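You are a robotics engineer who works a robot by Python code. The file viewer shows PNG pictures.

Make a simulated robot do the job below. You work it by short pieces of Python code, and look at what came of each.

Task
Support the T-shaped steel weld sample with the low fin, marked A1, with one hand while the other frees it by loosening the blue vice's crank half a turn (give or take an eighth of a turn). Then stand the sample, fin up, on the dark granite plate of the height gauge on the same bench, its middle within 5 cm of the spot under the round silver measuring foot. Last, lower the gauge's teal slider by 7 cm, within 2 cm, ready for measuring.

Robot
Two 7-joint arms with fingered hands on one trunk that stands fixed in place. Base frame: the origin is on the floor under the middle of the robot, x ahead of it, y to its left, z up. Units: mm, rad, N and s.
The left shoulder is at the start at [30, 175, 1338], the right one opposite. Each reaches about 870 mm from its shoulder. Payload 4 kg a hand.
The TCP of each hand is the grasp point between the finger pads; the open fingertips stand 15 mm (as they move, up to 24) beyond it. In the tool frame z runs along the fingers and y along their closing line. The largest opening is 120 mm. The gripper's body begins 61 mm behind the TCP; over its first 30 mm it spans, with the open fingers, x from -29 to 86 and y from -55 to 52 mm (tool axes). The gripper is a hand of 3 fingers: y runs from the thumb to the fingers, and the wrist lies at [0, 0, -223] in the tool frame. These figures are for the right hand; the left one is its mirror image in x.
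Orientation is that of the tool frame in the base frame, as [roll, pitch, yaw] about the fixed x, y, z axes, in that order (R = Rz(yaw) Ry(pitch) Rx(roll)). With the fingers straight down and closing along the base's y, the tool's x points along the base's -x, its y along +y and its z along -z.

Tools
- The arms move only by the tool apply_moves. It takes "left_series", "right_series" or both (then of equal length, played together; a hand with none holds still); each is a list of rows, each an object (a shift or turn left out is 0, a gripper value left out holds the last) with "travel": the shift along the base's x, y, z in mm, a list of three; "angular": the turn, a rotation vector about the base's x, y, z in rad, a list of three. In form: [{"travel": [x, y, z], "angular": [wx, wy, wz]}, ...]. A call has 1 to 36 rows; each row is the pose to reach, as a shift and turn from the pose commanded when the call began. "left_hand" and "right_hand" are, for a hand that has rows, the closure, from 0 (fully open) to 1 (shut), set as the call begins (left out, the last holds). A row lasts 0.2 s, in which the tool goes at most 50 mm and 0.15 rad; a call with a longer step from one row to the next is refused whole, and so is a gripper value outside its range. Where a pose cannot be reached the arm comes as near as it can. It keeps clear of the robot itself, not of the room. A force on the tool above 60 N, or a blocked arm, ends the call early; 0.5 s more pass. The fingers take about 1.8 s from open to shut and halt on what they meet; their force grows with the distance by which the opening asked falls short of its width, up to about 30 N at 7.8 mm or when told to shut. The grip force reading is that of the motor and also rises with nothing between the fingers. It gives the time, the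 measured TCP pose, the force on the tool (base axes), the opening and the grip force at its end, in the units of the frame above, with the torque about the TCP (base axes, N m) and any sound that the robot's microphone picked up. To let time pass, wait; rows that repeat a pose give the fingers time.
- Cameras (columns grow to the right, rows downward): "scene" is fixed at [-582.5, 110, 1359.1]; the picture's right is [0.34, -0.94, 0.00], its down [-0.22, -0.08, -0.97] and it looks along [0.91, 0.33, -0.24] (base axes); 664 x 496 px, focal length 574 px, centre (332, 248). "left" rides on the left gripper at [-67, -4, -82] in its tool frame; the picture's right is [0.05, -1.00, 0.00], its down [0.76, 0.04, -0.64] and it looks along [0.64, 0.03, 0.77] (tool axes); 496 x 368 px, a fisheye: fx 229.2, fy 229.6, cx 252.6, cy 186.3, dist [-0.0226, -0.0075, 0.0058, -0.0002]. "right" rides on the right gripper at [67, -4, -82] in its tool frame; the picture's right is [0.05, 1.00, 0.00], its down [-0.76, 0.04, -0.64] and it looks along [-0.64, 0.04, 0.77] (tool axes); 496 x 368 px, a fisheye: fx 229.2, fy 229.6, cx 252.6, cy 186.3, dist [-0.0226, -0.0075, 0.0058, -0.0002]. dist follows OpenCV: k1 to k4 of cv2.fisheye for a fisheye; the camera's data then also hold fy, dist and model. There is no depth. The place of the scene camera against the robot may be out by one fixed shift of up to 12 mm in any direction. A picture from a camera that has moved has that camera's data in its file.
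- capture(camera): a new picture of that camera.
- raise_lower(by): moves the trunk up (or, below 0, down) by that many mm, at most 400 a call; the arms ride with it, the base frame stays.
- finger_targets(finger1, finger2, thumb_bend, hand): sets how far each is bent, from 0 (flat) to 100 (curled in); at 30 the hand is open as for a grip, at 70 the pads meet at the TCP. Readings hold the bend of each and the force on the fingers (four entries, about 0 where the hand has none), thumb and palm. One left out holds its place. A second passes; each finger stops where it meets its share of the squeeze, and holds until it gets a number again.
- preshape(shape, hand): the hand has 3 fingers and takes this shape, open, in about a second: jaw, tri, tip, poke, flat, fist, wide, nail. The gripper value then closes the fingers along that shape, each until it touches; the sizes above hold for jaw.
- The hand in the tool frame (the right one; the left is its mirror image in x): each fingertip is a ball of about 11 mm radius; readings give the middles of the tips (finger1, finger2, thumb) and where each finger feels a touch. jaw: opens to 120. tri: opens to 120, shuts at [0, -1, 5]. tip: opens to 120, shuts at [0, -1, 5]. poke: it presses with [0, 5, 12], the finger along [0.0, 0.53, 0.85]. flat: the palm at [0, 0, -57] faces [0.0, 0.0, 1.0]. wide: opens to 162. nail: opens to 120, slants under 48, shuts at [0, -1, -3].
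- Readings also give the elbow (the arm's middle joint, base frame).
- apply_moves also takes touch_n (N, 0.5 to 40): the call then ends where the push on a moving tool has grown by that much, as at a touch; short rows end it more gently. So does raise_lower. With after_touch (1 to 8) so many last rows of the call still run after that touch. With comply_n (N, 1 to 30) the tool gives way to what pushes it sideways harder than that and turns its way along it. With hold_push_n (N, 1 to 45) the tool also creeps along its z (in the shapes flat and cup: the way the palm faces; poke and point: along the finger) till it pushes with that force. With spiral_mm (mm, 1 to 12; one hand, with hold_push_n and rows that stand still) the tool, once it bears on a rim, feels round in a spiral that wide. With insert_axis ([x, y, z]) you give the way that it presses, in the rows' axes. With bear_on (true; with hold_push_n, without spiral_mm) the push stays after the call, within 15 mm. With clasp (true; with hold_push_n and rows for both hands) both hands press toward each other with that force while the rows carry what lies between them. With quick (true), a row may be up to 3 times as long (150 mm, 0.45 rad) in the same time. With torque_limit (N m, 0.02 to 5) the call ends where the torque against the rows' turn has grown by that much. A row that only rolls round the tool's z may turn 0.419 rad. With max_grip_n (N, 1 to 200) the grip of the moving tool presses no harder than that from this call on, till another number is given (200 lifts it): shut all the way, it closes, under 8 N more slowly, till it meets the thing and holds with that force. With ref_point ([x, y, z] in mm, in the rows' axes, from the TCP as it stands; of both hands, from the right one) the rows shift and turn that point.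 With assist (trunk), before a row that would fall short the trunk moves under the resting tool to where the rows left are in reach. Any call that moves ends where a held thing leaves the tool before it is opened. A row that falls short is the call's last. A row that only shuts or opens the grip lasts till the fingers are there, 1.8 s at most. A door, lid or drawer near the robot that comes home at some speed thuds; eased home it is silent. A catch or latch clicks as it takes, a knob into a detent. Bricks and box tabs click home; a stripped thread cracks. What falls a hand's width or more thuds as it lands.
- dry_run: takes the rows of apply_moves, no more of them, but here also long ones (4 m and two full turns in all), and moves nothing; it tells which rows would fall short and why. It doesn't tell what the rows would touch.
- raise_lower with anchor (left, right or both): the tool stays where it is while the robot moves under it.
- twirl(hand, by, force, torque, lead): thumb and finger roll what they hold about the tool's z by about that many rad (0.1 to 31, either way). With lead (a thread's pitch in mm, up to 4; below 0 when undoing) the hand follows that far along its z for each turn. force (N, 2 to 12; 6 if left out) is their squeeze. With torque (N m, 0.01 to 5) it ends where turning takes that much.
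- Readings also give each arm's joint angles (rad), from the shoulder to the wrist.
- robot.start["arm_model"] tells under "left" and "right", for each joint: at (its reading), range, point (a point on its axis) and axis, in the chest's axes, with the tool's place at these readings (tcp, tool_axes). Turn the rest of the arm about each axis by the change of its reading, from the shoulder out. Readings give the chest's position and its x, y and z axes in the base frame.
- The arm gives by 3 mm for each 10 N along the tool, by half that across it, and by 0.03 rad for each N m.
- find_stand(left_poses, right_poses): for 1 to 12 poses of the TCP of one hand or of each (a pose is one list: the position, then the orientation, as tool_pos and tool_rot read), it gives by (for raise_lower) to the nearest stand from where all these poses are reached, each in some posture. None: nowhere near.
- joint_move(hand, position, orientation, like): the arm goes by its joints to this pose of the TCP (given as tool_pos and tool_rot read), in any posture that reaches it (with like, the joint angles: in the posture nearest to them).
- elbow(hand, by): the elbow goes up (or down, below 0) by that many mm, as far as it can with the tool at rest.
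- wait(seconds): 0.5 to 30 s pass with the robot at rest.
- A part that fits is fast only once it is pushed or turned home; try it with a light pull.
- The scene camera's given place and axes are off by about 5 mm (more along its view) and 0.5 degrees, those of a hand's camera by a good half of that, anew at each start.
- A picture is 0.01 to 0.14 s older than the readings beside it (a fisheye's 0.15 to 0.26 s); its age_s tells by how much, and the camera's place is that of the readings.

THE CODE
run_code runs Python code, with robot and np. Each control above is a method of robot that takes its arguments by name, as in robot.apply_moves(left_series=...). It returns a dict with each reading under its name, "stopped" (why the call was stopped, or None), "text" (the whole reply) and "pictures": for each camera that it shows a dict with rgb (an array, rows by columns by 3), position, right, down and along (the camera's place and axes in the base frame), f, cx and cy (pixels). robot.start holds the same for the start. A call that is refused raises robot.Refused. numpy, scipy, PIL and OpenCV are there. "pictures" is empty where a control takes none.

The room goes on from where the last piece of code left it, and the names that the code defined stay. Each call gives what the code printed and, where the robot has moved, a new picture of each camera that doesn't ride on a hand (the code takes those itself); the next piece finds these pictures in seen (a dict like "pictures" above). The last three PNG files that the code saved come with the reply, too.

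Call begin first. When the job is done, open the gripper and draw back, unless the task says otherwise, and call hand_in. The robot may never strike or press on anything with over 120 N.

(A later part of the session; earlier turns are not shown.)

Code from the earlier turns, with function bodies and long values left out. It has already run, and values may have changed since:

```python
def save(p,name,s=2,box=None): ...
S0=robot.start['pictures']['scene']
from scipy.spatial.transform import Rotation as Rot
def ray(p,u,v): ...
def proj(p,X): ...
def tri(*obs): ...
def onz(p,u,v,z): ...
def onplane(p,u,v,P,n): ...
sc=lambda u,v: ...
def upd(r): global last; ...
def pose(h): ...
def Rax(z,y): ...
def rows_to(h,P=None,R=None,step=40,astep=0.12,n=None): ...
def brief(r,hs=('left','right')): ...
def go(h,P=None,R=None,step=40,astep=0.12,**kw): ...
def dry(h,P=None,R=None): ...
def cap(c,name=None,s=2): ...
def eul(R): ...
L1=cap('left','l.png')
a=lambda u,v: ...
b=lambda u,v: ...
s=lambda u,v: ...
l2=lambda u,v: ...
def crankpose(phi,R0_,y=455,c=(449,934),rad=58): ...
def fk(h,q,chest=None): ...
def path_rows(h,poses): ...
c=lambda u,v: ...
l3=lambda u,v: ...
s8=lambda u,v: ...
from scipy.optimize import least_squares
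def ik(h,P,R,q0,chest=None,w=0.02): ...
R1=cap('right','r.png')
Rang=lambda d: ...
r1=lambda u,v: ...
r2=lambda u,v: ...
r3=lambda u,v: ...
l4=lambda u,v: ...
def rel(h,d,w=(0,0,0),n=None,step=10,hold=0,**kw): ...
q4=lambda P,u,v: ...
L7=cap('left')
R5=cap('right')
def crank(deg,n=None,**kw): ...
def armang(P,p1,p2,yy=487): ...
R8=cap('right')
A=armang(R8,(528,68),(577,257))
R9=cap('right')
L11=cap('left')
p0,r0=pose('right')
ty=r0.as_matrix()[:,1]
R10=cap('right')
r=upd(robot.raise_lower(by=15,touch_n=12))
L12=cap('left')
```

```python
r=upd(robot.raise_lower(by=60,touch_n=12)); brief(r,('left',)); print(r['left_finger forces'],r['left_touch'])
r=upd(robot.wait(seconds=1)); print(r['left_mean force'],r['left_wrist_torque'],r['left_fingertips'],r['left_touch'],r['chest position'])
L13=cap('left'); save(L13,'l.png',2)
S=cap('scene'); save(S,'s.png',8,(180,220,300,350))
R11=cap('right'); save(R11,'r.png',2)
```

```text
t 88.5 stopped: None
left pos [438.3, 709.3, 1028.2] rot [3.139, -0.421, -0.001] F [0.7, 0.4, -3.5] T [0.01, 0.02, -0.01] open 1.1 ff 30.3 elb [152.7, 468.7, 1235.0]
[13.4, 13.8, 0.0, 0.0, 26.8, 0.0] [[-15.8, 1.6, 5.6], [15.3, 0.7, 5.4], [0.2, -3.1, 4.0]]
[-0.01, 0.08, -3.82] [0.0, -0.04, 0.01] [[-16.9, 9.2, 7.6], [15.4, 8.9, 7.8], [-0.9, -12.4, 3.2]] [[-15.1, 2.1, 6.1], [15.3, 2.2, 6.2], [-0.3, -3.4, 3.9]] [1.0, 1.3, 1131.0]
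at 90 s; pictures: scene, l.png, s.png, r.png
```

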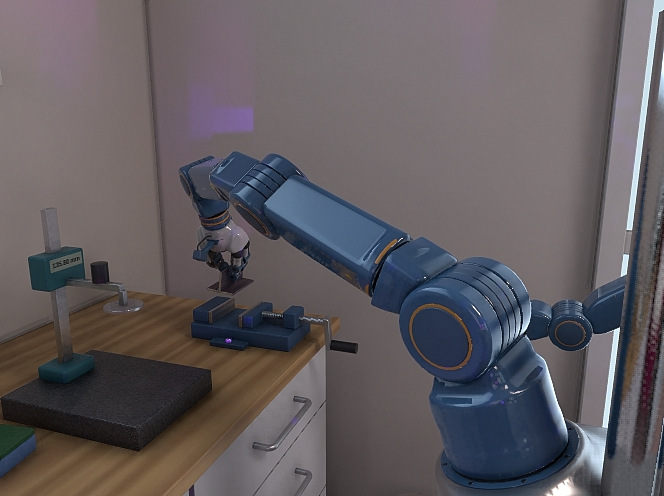

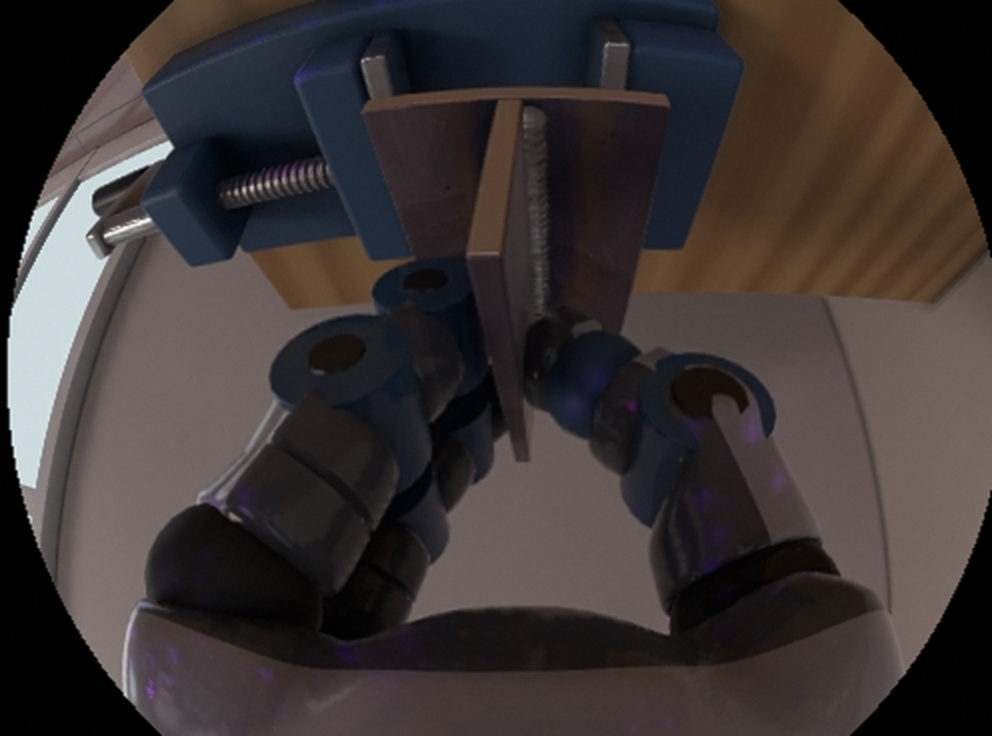

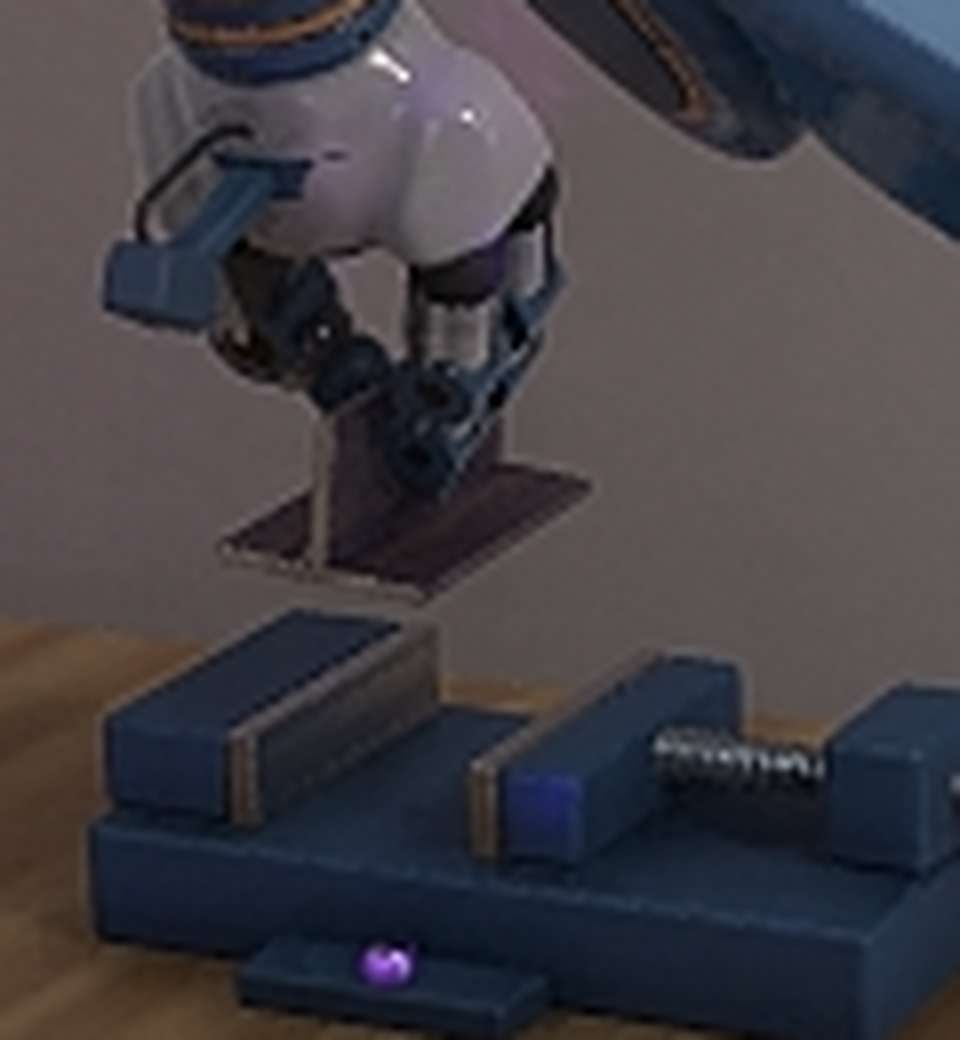

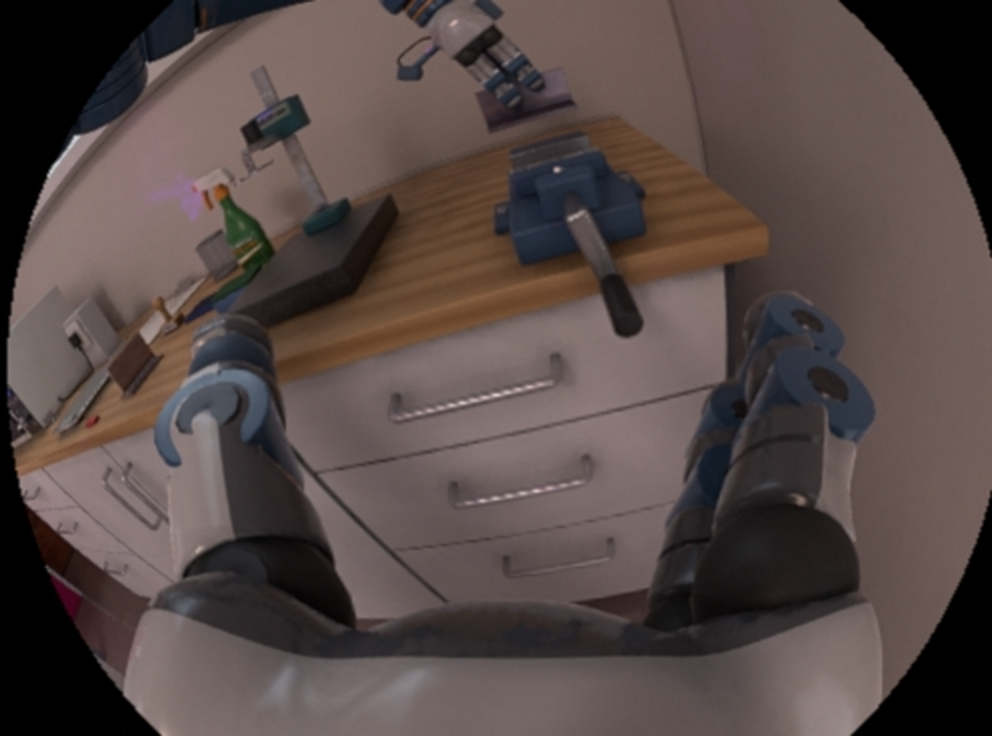

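```python
save(S0,'s.png',7,(10,195,170,330))
save(R5,'a.png',10,(355,45,455,175))
save(R1,'b.png',10,(170,125,300,250))
```

```text
at 90 s; pictures: s.png, a.png, b.png
```

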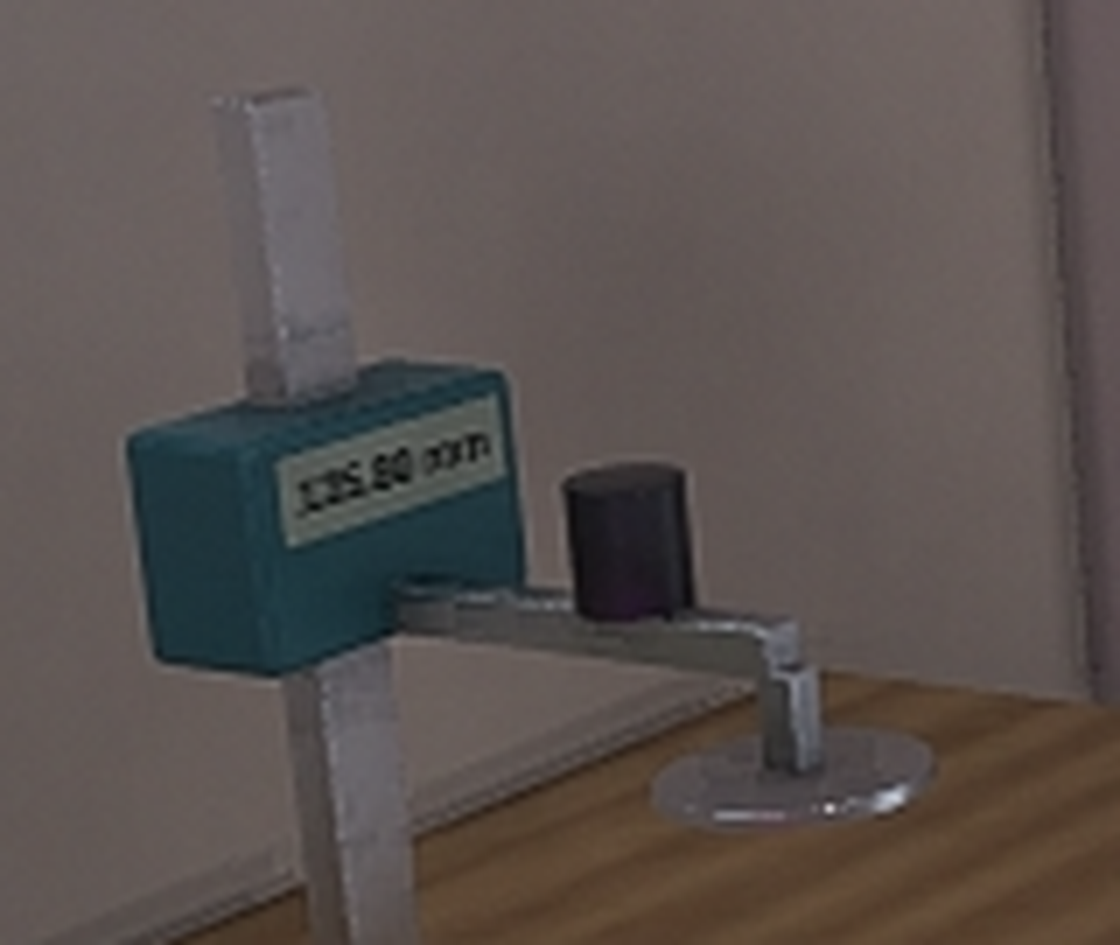

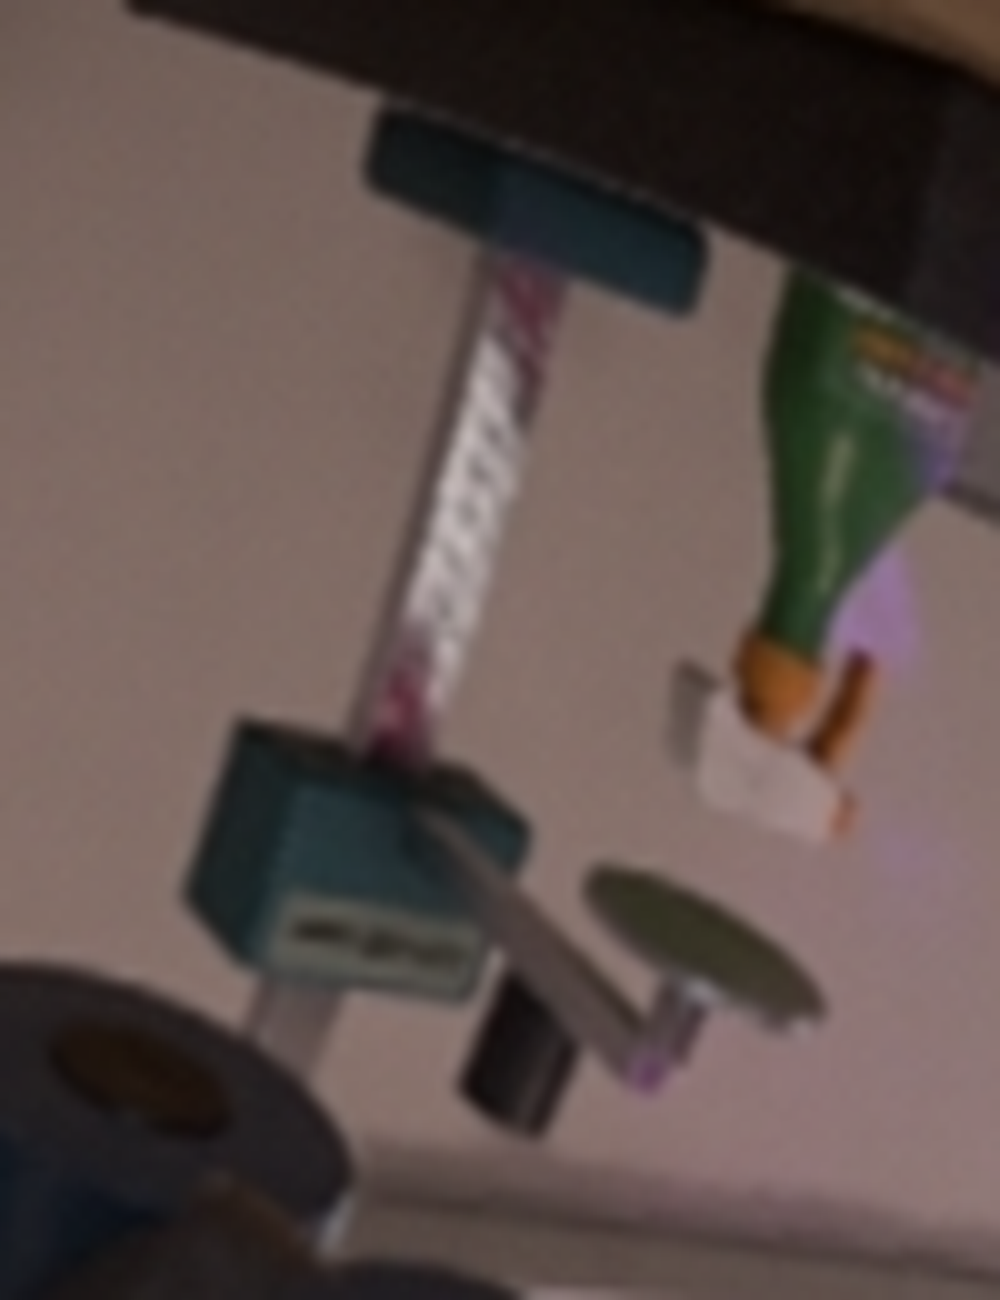

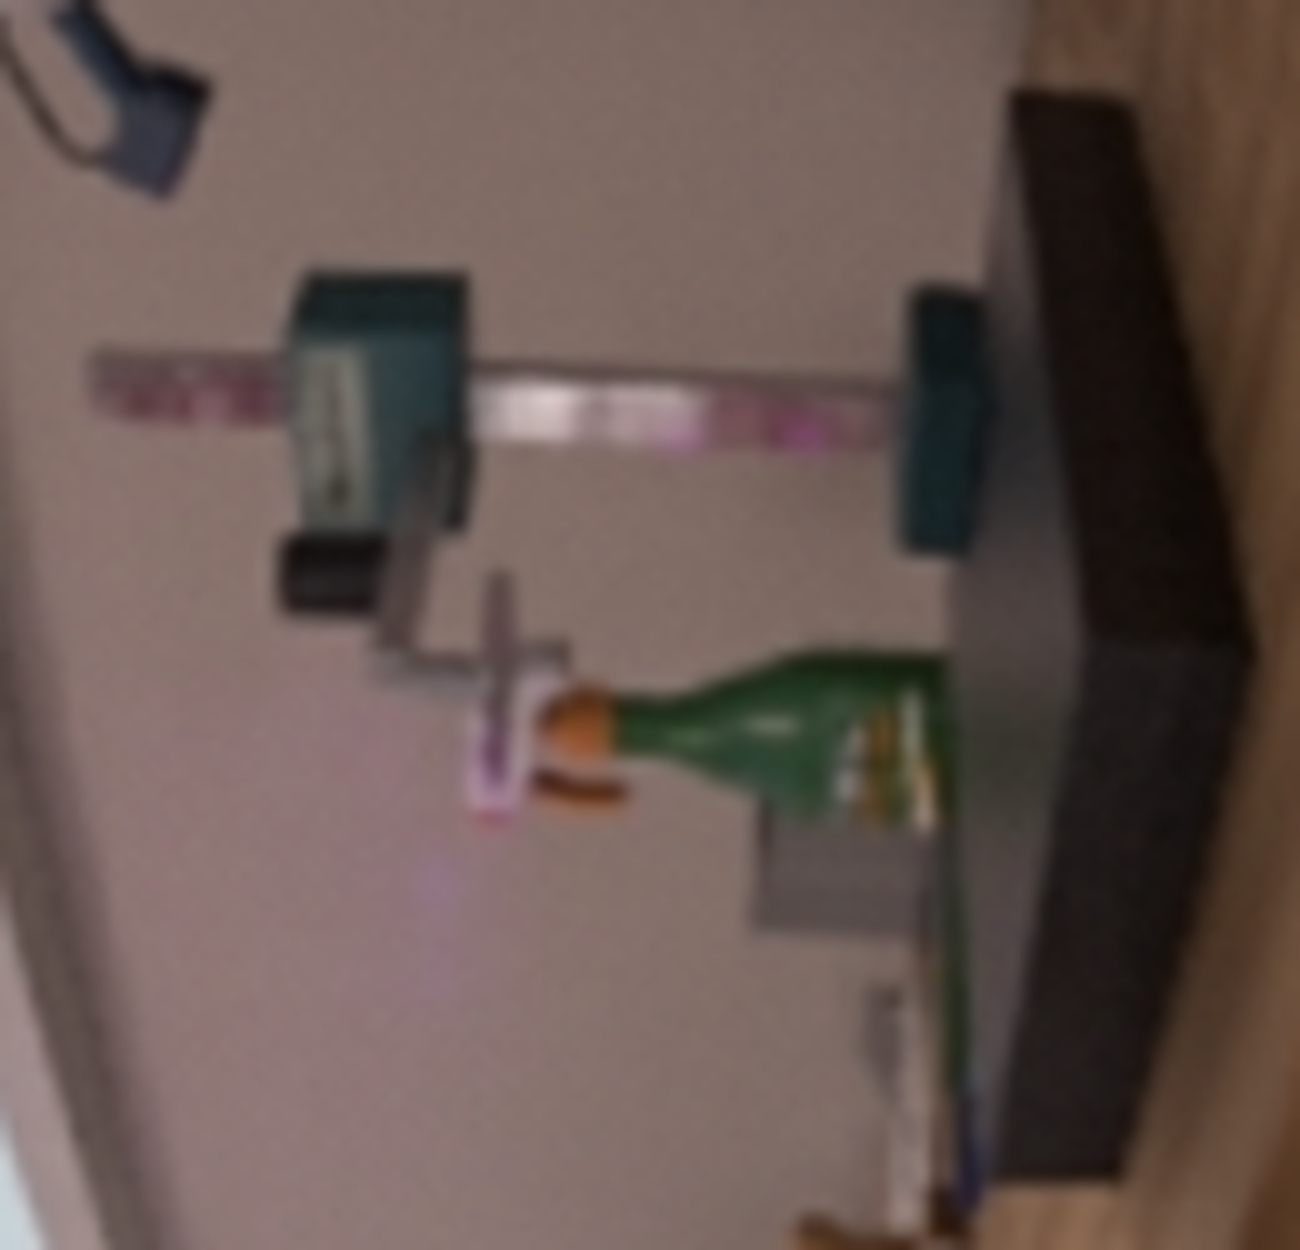

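```python
s7=lambda u,v:(S0,10+u/7,195+v/7); r5=lambda u,v:(R5,355+u/10,45+v/10); r1b=lambda u,v:(R1,170+u/10,125+v/10)
print('foot',tri(s7(794,777),r5(705,945),r1b(497,680),(L1,457/2,580/2)))
print('foot edges',onz(*s7(652,797),1056),onz(*s7(937,757),1056))
print('knob top',tri(s7(623,478),r5(502,1112),r1b(282,575)))
print('knob bottom',tri(s7(635,610),r1b(380,577)))
print('arm end top',tri(s7(785,622),r5(648,1088),r1b(378,672)))
print('slider top front +x',tri(s7(508,372),r5(255,965),r1b(290,335)))
print('slider top front -x',tri(s7(252,452),r5(470,998),r1b(303,530)))
print('slider bot front -x',tri(s7(275,680),r5(528,835),r1b(462,532)))
print('slider top back -x',onz(*s7(128,438),1140))
print('col top',tri(s7(267,97),r1b(92,385)))
print('plate +x front',tri((S0,*sc(633,570)),r1b(1085,640),(L1,538/2,410/2)))
print('plate -x front',tri((S0,*sc(416,738)),r1b(997,1180),(L1,538/2,514/2)))
print('plate +x back',tri((S0,*sc(275,510)),r1b(1012,92)))
```

```text
foot (array([ 102.233,  704.445, 1060.43 ]), [3.5, 4.2, 3.8, 3.4])
foot edges [  88.436  727.777 1056.   ] [ 131.998  685.513 1056.   ]
knob top (array([ 103.895,  741.512, 1125.511]), [1.7, 3.3, 4.6])
knob bottom (array([ 103.613,  740.317, 1097.693]), [4.0, 4.0])
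arm end top (array([ 104.305,  701.997, 1093.361]), [1.3, 4.0, 2.8])
slider top front +x (array([ 140.772,  807.261, 1133.014]), [1.4, 5.3, 4.1])
slider top front -x (array([  66.968,  808.888, 1133.677]), [1.0, 5.6, 6.1])
slider bot front -x (array([  67.382,  809.653, 1083.521]), [2.8, 2.7, 5.2])
slider top back -x [  47.118  820.735 1140.   ]
col top (array([ 104.424,  829.499, 1207.232]), [3.2, 3.2])
plate +x front (array([199.953, 616.484, 923.125]), [4.5, 2.0, 4.0])
plate -x front (array([  6.903, 615.983, 923.697]), [4.2, 1.6, 5.1])
plate +x back (array([199.399, 866.25 , 923.072]), [2.3, 2.3])
at 90 s; pictures: none, as the robot has not moved
```

```python
obs0=[q4(L7,173,244),q4(L7,787,207),q4(L7,480,522),q4(L7,516,924),q4(L7,476,208)]
X0=389.5
M=[onplane(*obs0[0],[X0,0,0],[1,0,0]),onplane(*obs0[1],[X0,0,0],[1,0,0]),onplane(*obs0[2],[X0,0,0],[1,0,0]),onplane(*obs0[3],[X0+100,0,0],[1,0,0]),onplane(*obs0[4],[X0,0,0],[1,0,0])]
M=np.array(M); print(M)
ctr=np.array([X0+50,M[[2,3],1].mean(),953.])
def fit_sample(P,uv,R_init,t_init):
    def f(x):
        Rr=Rot.from_rotvec(x[:3])*R_init
        return np.concatenate([proj(P,Rr.apply(m-ctr)+x[3:])-u for m,u in zip(M,uv)])
    r=least_squares(f,np.r_[0,0,0,t_init]); return r.x,np.abs(r.fun).max()
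uv=np.array([(364,112),(668,107),(486,257),(522,461),(509,100)])/2
x,e=fit_sample(L13,uv,Rot.identity(),[438,709,1028]); print(np.degrees(x[:3]),x[3:],e)
Rs=Rot.from_rotvec(x[:3])
Rlev=Rs.inv()*pose('left')[1]
Rz=lambda d:Rot.from_euler('z',d,degrees=True)
Rp=Rz(90)*Rlev
poses=[([330,620,1030],Rz(25)*Rlev),([200,580,1020],Rz(65)*Rlev),([104,580,1000],Rp),([104,655,970],Rp),([104,655,955],Rp)]
print(robot.dry_run(left_series=path_rows('left',poses))['text'])
```

```text
[[389.5   681.343 921.852]
 [389.5   741.953 921.362]
 [389.5   711.291 962.282]
 [489.5   710.99  962.793]
 [389.5   711.492 922.21 ]]
[5.882 0.004 1.736] [ 440.532  711.794 1028.115] 0.6101068051640937
every row is in reach
left fingertips at the last pose, as now bent (base frame): [[114.0, 642.0, 942.0], [114.0, 670.0, 955.0], [93.0, 655.0, 950.0]]
at 90 s; pictures: scene
```

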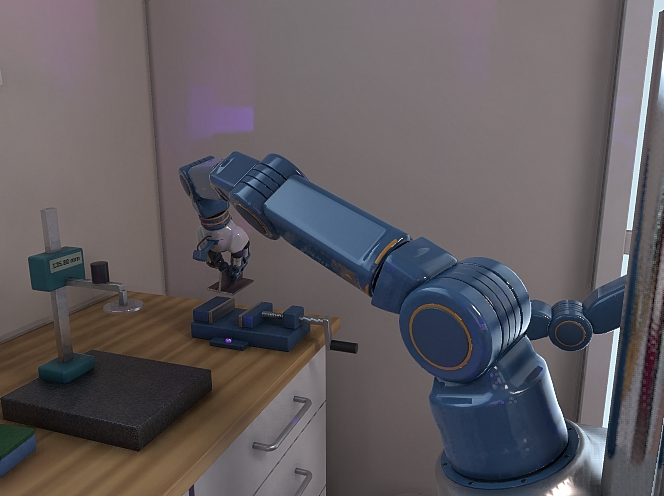

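```python
go('left',[330,620,1030],Rz(25)*Rlev,step=20,astep=0.07)
go('left',[200,580,1020],Rz(65)*Rlev,step=20,astep=0.07)
r=go('left',[104,580,1000],Rp,step=20,astep=0.07)
print(r['left_finger forces'],r['left_touch'],r['left_joint angles'])
L14=cap('left'); save(L14,'l.png',2)
R12=cap('right'); save(R12,'r.png',2)
```

```text
t 91.6 stopped: None
left pos [329.8, 620.1, 1028.6] rot [3.025, -0.422, 0.45] F [0.3, 0.0, -3.5] T [-0.03, 0.0, 0.03] open 1.0 ff 30.1 elb [46.3, 403.9, 1372.6]
left joints allow a turn about the tool's z of: [1.571, -5.585]
t 94.7 stopped: None
left pos [200.7, 577.4, 1019.6] rot [3.024, -0.422, 1.145] F [0.3, 0.6, -4.7] T [-0.02, -0.01, -0.02] open 1.0 ff 29.9 elb [47.1, 306.2, 1438.5]
left joints allow a turn about the tool's z of: [1.047, -5.061]
t 96.5 stopped: None
left pos [103.0, 580.9, 1000.1] rot [3.034, -0.42, 1.579] F [0.2, -0.6, -4.5] T [-0.02, -0.02, 0.01] open 1.1 ff 30.2 elb [43.3, 297.9, 1442.3]
left joints allow a turn about the tool's z of: [2.793, -5.061]
[14.5, 13.9, 0.1, 0.1, 28.4, 0.0] [[-15.1, 1.8, 5.6], [14.6, 2.0, 5.4], [0.0, -3.6, 3.7]] [1.916, -0.087, 0.503, 2.302, 0.192, 0.14, -1.613]
at 97 s; pictures: scene, l.png, r.png
```

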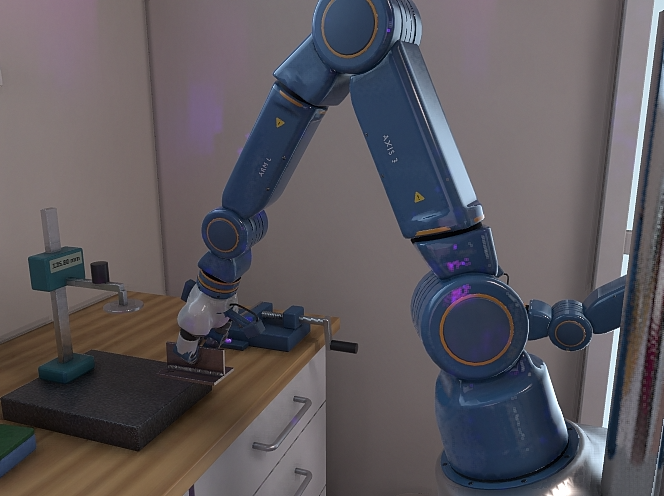

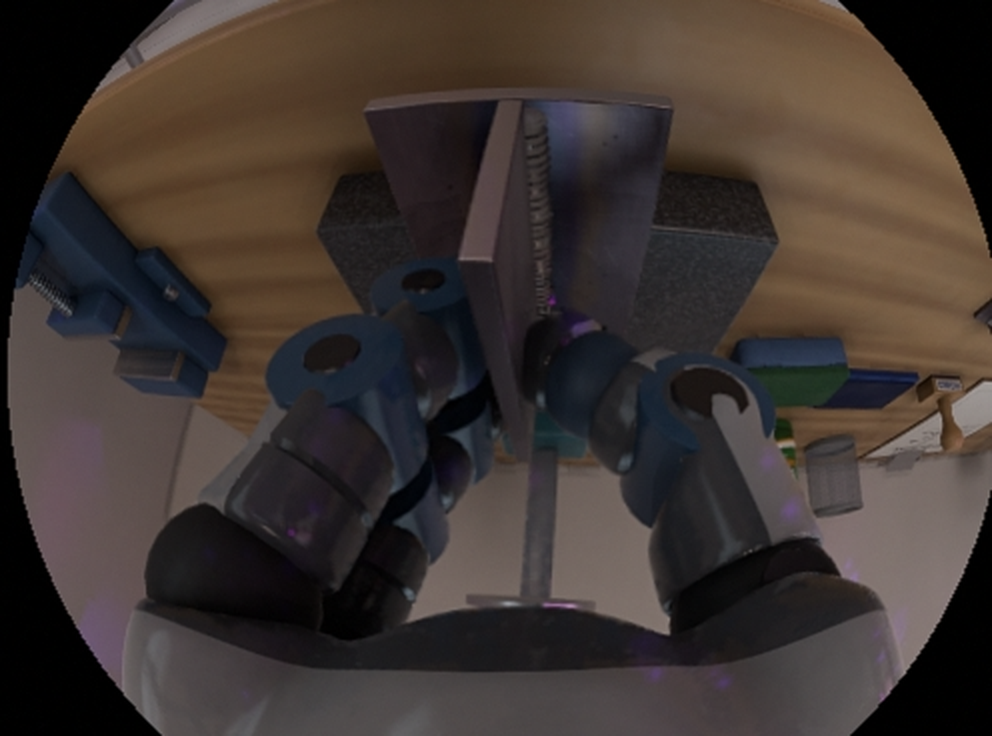

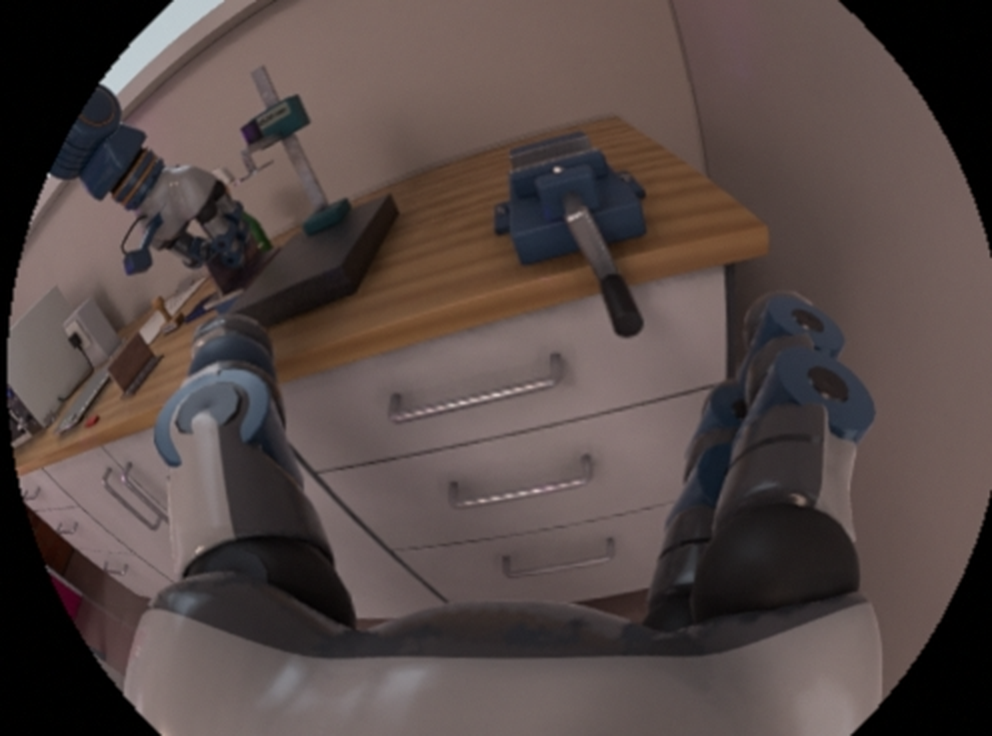

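```python
uv=np.array([(366,113),(671,111),(477,261),(518,462),(510,101)])/2
x,e=fit_sample(L14,uv,Rz(90),[104,580,1000]); print(np.degrees(x[:3]),x[3:],e)
print('plate',tri((L14,319/2,231/2),r1b(1085,640),(L1,538/2,410/2)),tri((L14,778/2,241/2),r1b(997,1180),(L1,538/2,514/2)))
print('foot',tri((L14,531/2,603/2),s7(794,777),r5(705,945)))
Rp=Rot.from_rotvec(x[:3]).inv()*pose('left')[1]
go('left',[104,590,970],Rp,step=10,touch_n=5)
r=rel('left',[0,52,0],step=6,touch_n=4)
S=cap('scene'); save(S,'s.png',6,(70,230,240,410))
R13=cap('right'); save(R13,'r.png',7,(60,30,200,170))
```

```text
[-0.13   2.256 -0.054] [ 102.313  583.733 1000.57 ] 0.944147409374267
plate (array([196.128, 619.466, 921.619]), [2.5, 2.8, 1.3]) (array([ -2.192, 619.853, 920.947]), [1.6, 1.5, 1.0])
foot (array([ 100.852,  703.275, 1058.456]), [3.7, 3.1, 3.3])
t 98.2 stopped: None
left pos [105.0, 589.8, 970.3] rot [2.999, -0.43, 1.601] F [-0.2, 0.7, -4.4] T [0.02, 0.02, -0.05] open 1.1 ff 29.7 elb [31.9, 332.3, 1427.5]
left joints allow a turn about the tool's z of: [1.745, -5.585]
t 100.7 stopped: None
left pos [105.1, 643.5, 970.0] rot [2.993, -0.43, 1.601] F [-0.5, 0.4, -3.3] T [-0.04, 0.01, 0.03] open 1.1 ff 30.3 elb [32.4, 358.1, 1411.2]
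left joints allow a turn about the tool's z of: [2.269, -5.585]
at 101 s; pictures: scene, s.png, r.png
```

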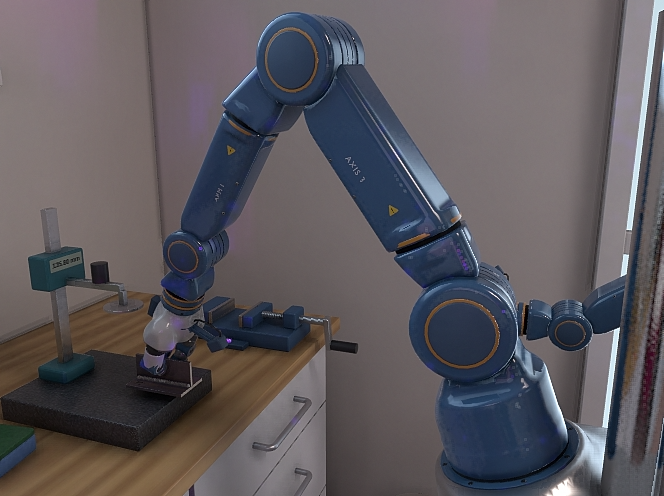

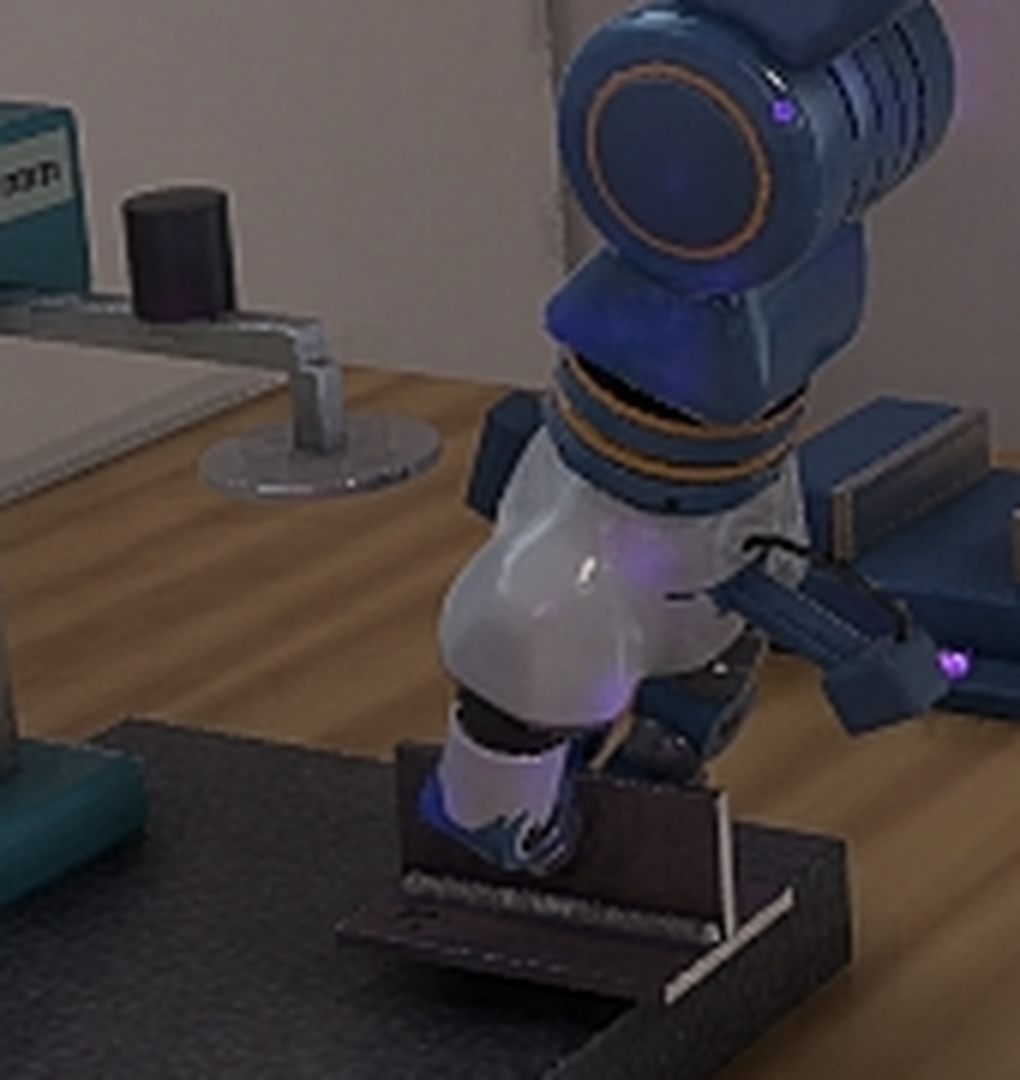

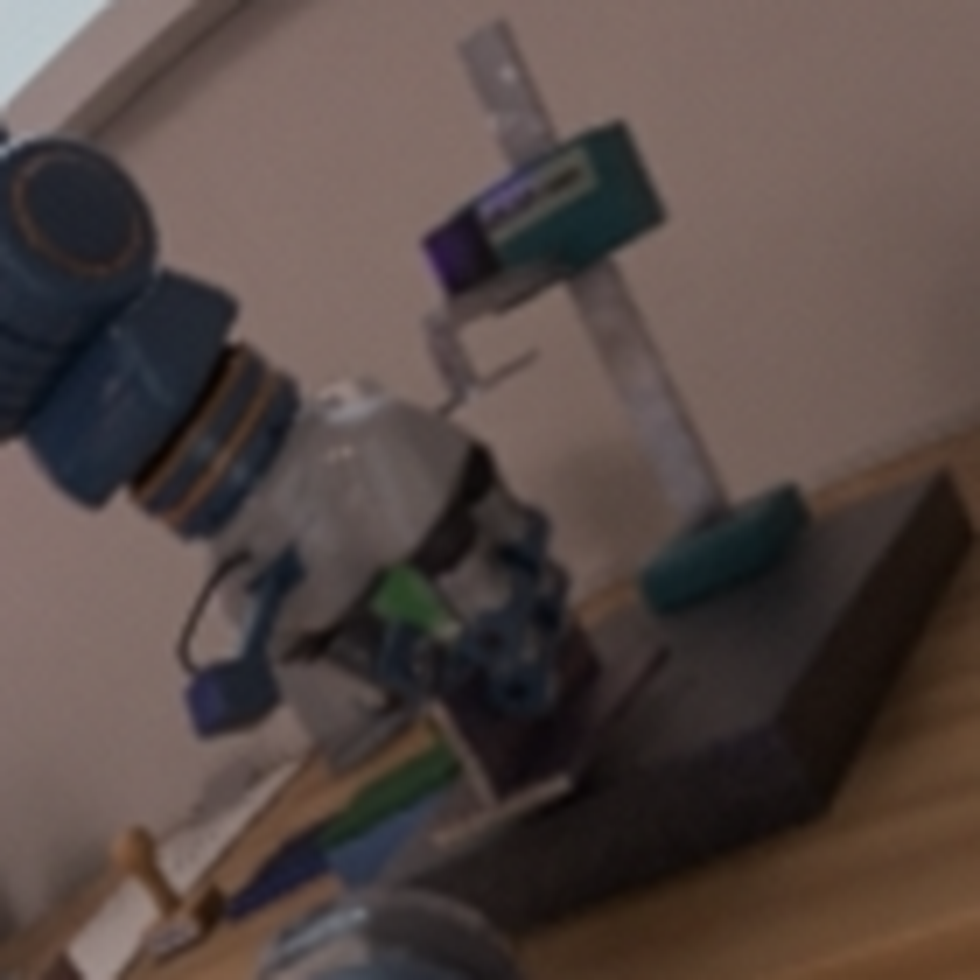

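```python
r=rel('left',[-2,6,-8],step=3,touch_n=3)
r=rel('left',[0,0,-14],step=1,touch_n=3.5)
r=upd(robot.wait(seconds=1)); print(r['left_mean force'],r['left_wrist_torque'],r['left_finger forces'])
S=cap('scene'); save(S,'s.png',6,(70,230,240,410))
L15=cap('left'); save(L15,'l.png',2)
```

```text
t 101.9 stopped: None
left pos [102.8, 648.6, 961.2] rot [2.993, -0.43, 1.601] F [0.0, 0.1, -3.5] T [-0.02, -0.02, -0.03] open 1.1 ff 29.7 elb [34.1, 367.1, 1406.2]
left joints allow a turn about the tool's z of: [2.443, -5.585]
t 104.0 stopped: stopped in row 8 (left hand): the force on the tool changed by as much as was asked; the commanded pose now lies on the row's line, as far along as the tool got
left pos [103.3, 648.9, 957.3] rot [2.991, -0.43, 1.601] F [0.5, 0.1, -1.8] T [-0.04, -0.03, 0.04] open 1.6 ff 30.3 elb [30.6, 371.4, 1402.9]
left joints allow a turn about the tool's z of: [2.443, -5.76]
stopped in row 8 (left hand): the force on the tool changed by as much as was asked; the commanded pose now lies on the row's line, as far along as the tool got
[0.66, -0.12, -2.36] [-0.02, -0.02, -0.02] [14.7, 13.8, 0.1, 0.0, 27.6, 0.0]
at 105 s; pictures: scene, s.png, l.png
```

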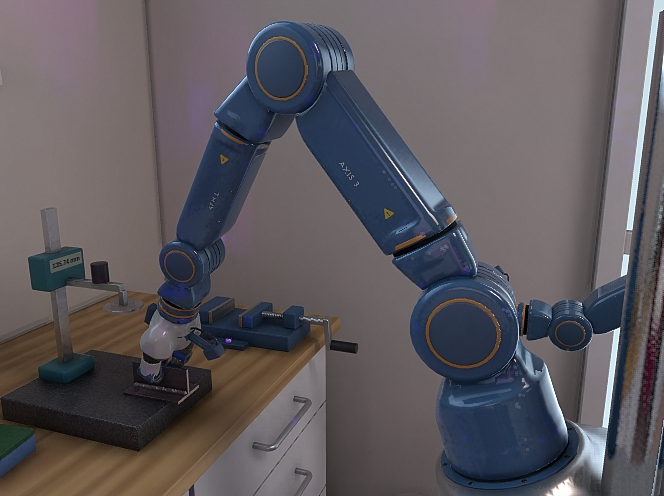

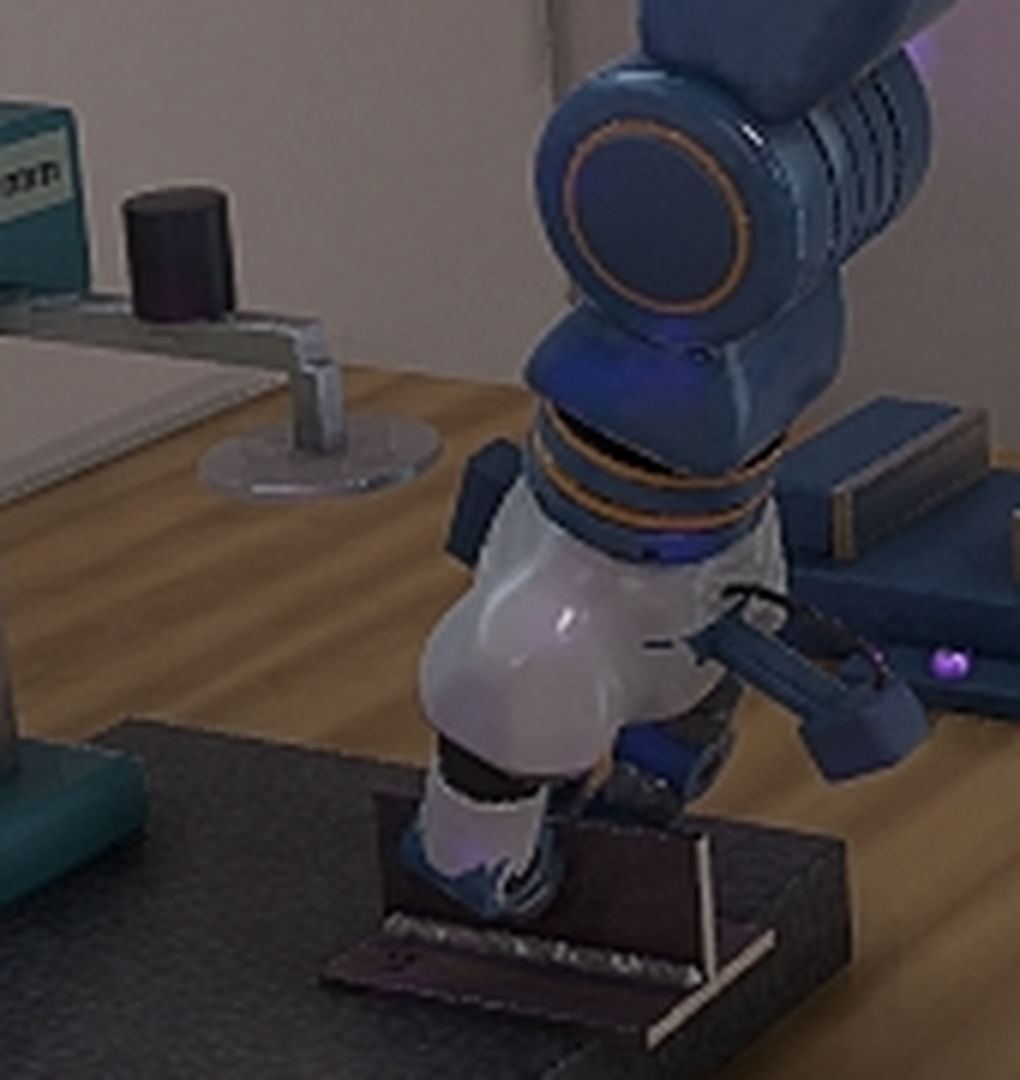

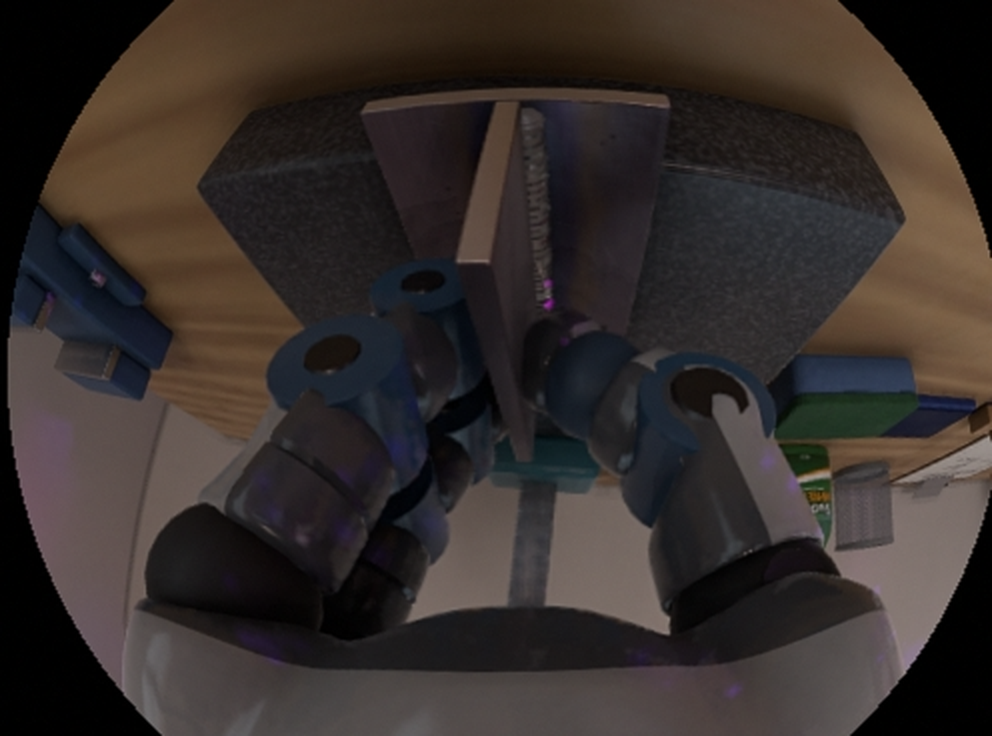

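```python
r=rel('left',[0,0,-1.2],n=2,hold=4); print(r['left_mean force'])
r=rel('left',[0,0,0],n=1,hold=6,left_hand=0.8); print(r.get('left_mean force'),r['left_finger forces'],r['left_fingertips'])
L16=cap('left'); save(L16,'l.png',2)
```

```text
t 106.2 stopped: None
left pos [103.0, 648.9, 957.3] rot [2.991, -0.43, 1.603] F [0.7, -0.3, -2.8] T [-0.01, -0.03, -0.01] open 1.6 ff 30.3 elb [30.6, 371.4, 1402.9]
left joints allow a turn about the tool's z of: [2.443, -5.76]
[0.6, 0.31, -2.53]
t 108.8 stopped: None
left pos [103.6, 649.0, 957.3] rot [2.993, -0.43, 1.601] F [-0.5, -0.5, 0.3] T [-0.01, -0.02, 0.01] open 25.1 ff 0.1 elb [30.7, 370.7, 1400.1]
left joints allow a turn about the tool's z of: [2.443, -5.76]
[-0.21, -0.24, 0.15] [0.0, 0.0, 0.1, 0.0, 0.0, 0.0] [[-15.6, 23.2, 3.9], [14.4, 21.6, 4.6], [-0.4, -23.4, 3.1]]
at 109 s; pictures: scene, l.png
```

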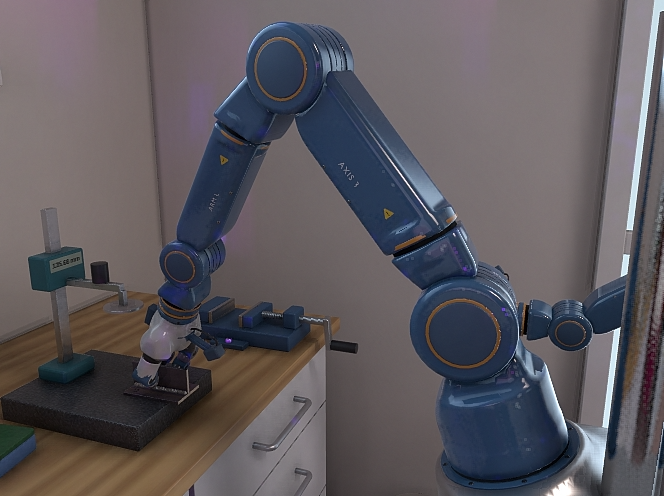

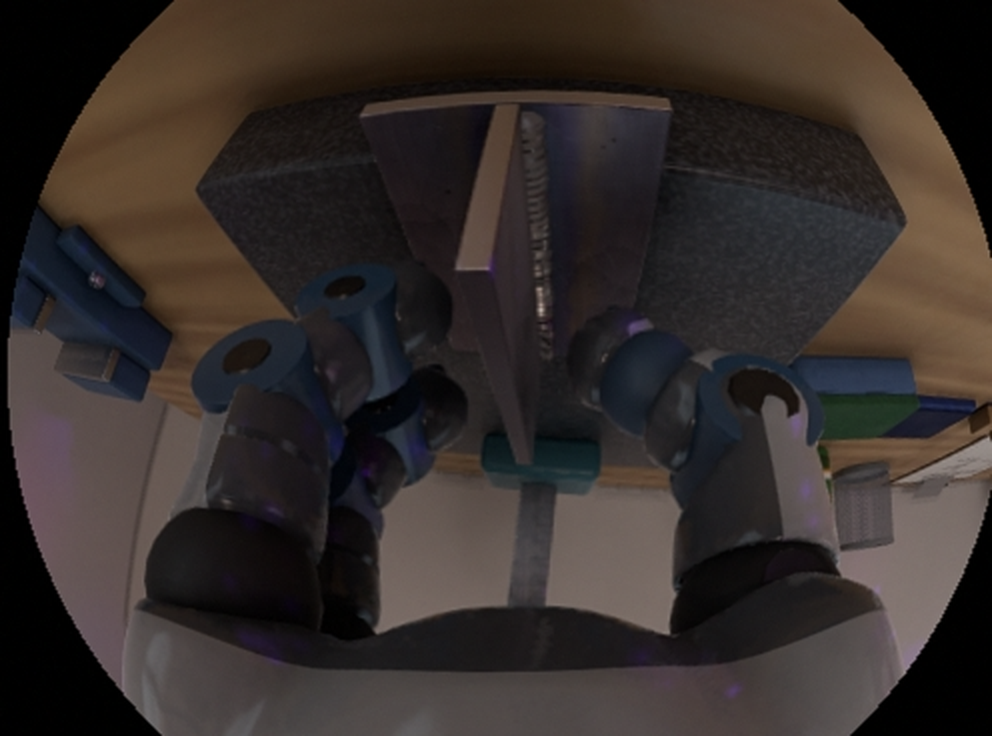

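```python
uv=np.array([(362,116),(670,110),(473,269),(524,463),(508,104)])/2
x,e=fit_sample(L16,uv,Rz(90),[104,650,957]); print(np.degrees(x[:3]),x[3:],e)
r=rel('left',[0,-24,-1],w=[np.radians(13),0,0],n=10,touch_n=3); print(r['left_finger forces'])
p0,r0=pose('left'); print([p0+r0.apply(t) for t in r['left_fingertips']])
L17=cap('left'); save(L17,'l.png',2)
S=cap('scene'); save(S,'s.png',5,(20,230,240,410))
```

```text
[-0.153  0.08   1.294] [102.016 649.676 957.617] 0.5522720999194917
t 111.2 stopped: None
left pos [101.7, 623.5, 955.7] rot [2.976, -0.652, 1.608] F [0.7, -1.6, 0.3] T [-0.02, -0.03, -0.04] open 25.1 ff 0.1 elb [23.5, 364.4, 1407.8]
left joints allow a turn about the tool's z of: [1.571, -4.887]
[0.0, 0.0, 0.0, 0.1, 0.0, 0.0]
[array([125.67 , 611.997, 946.216]), array([123.3  , 636.351, 963.661]), array([ 79.002, 626.536, 949.961])]
at 111 s; pictures: scene, l.png, s.png
```

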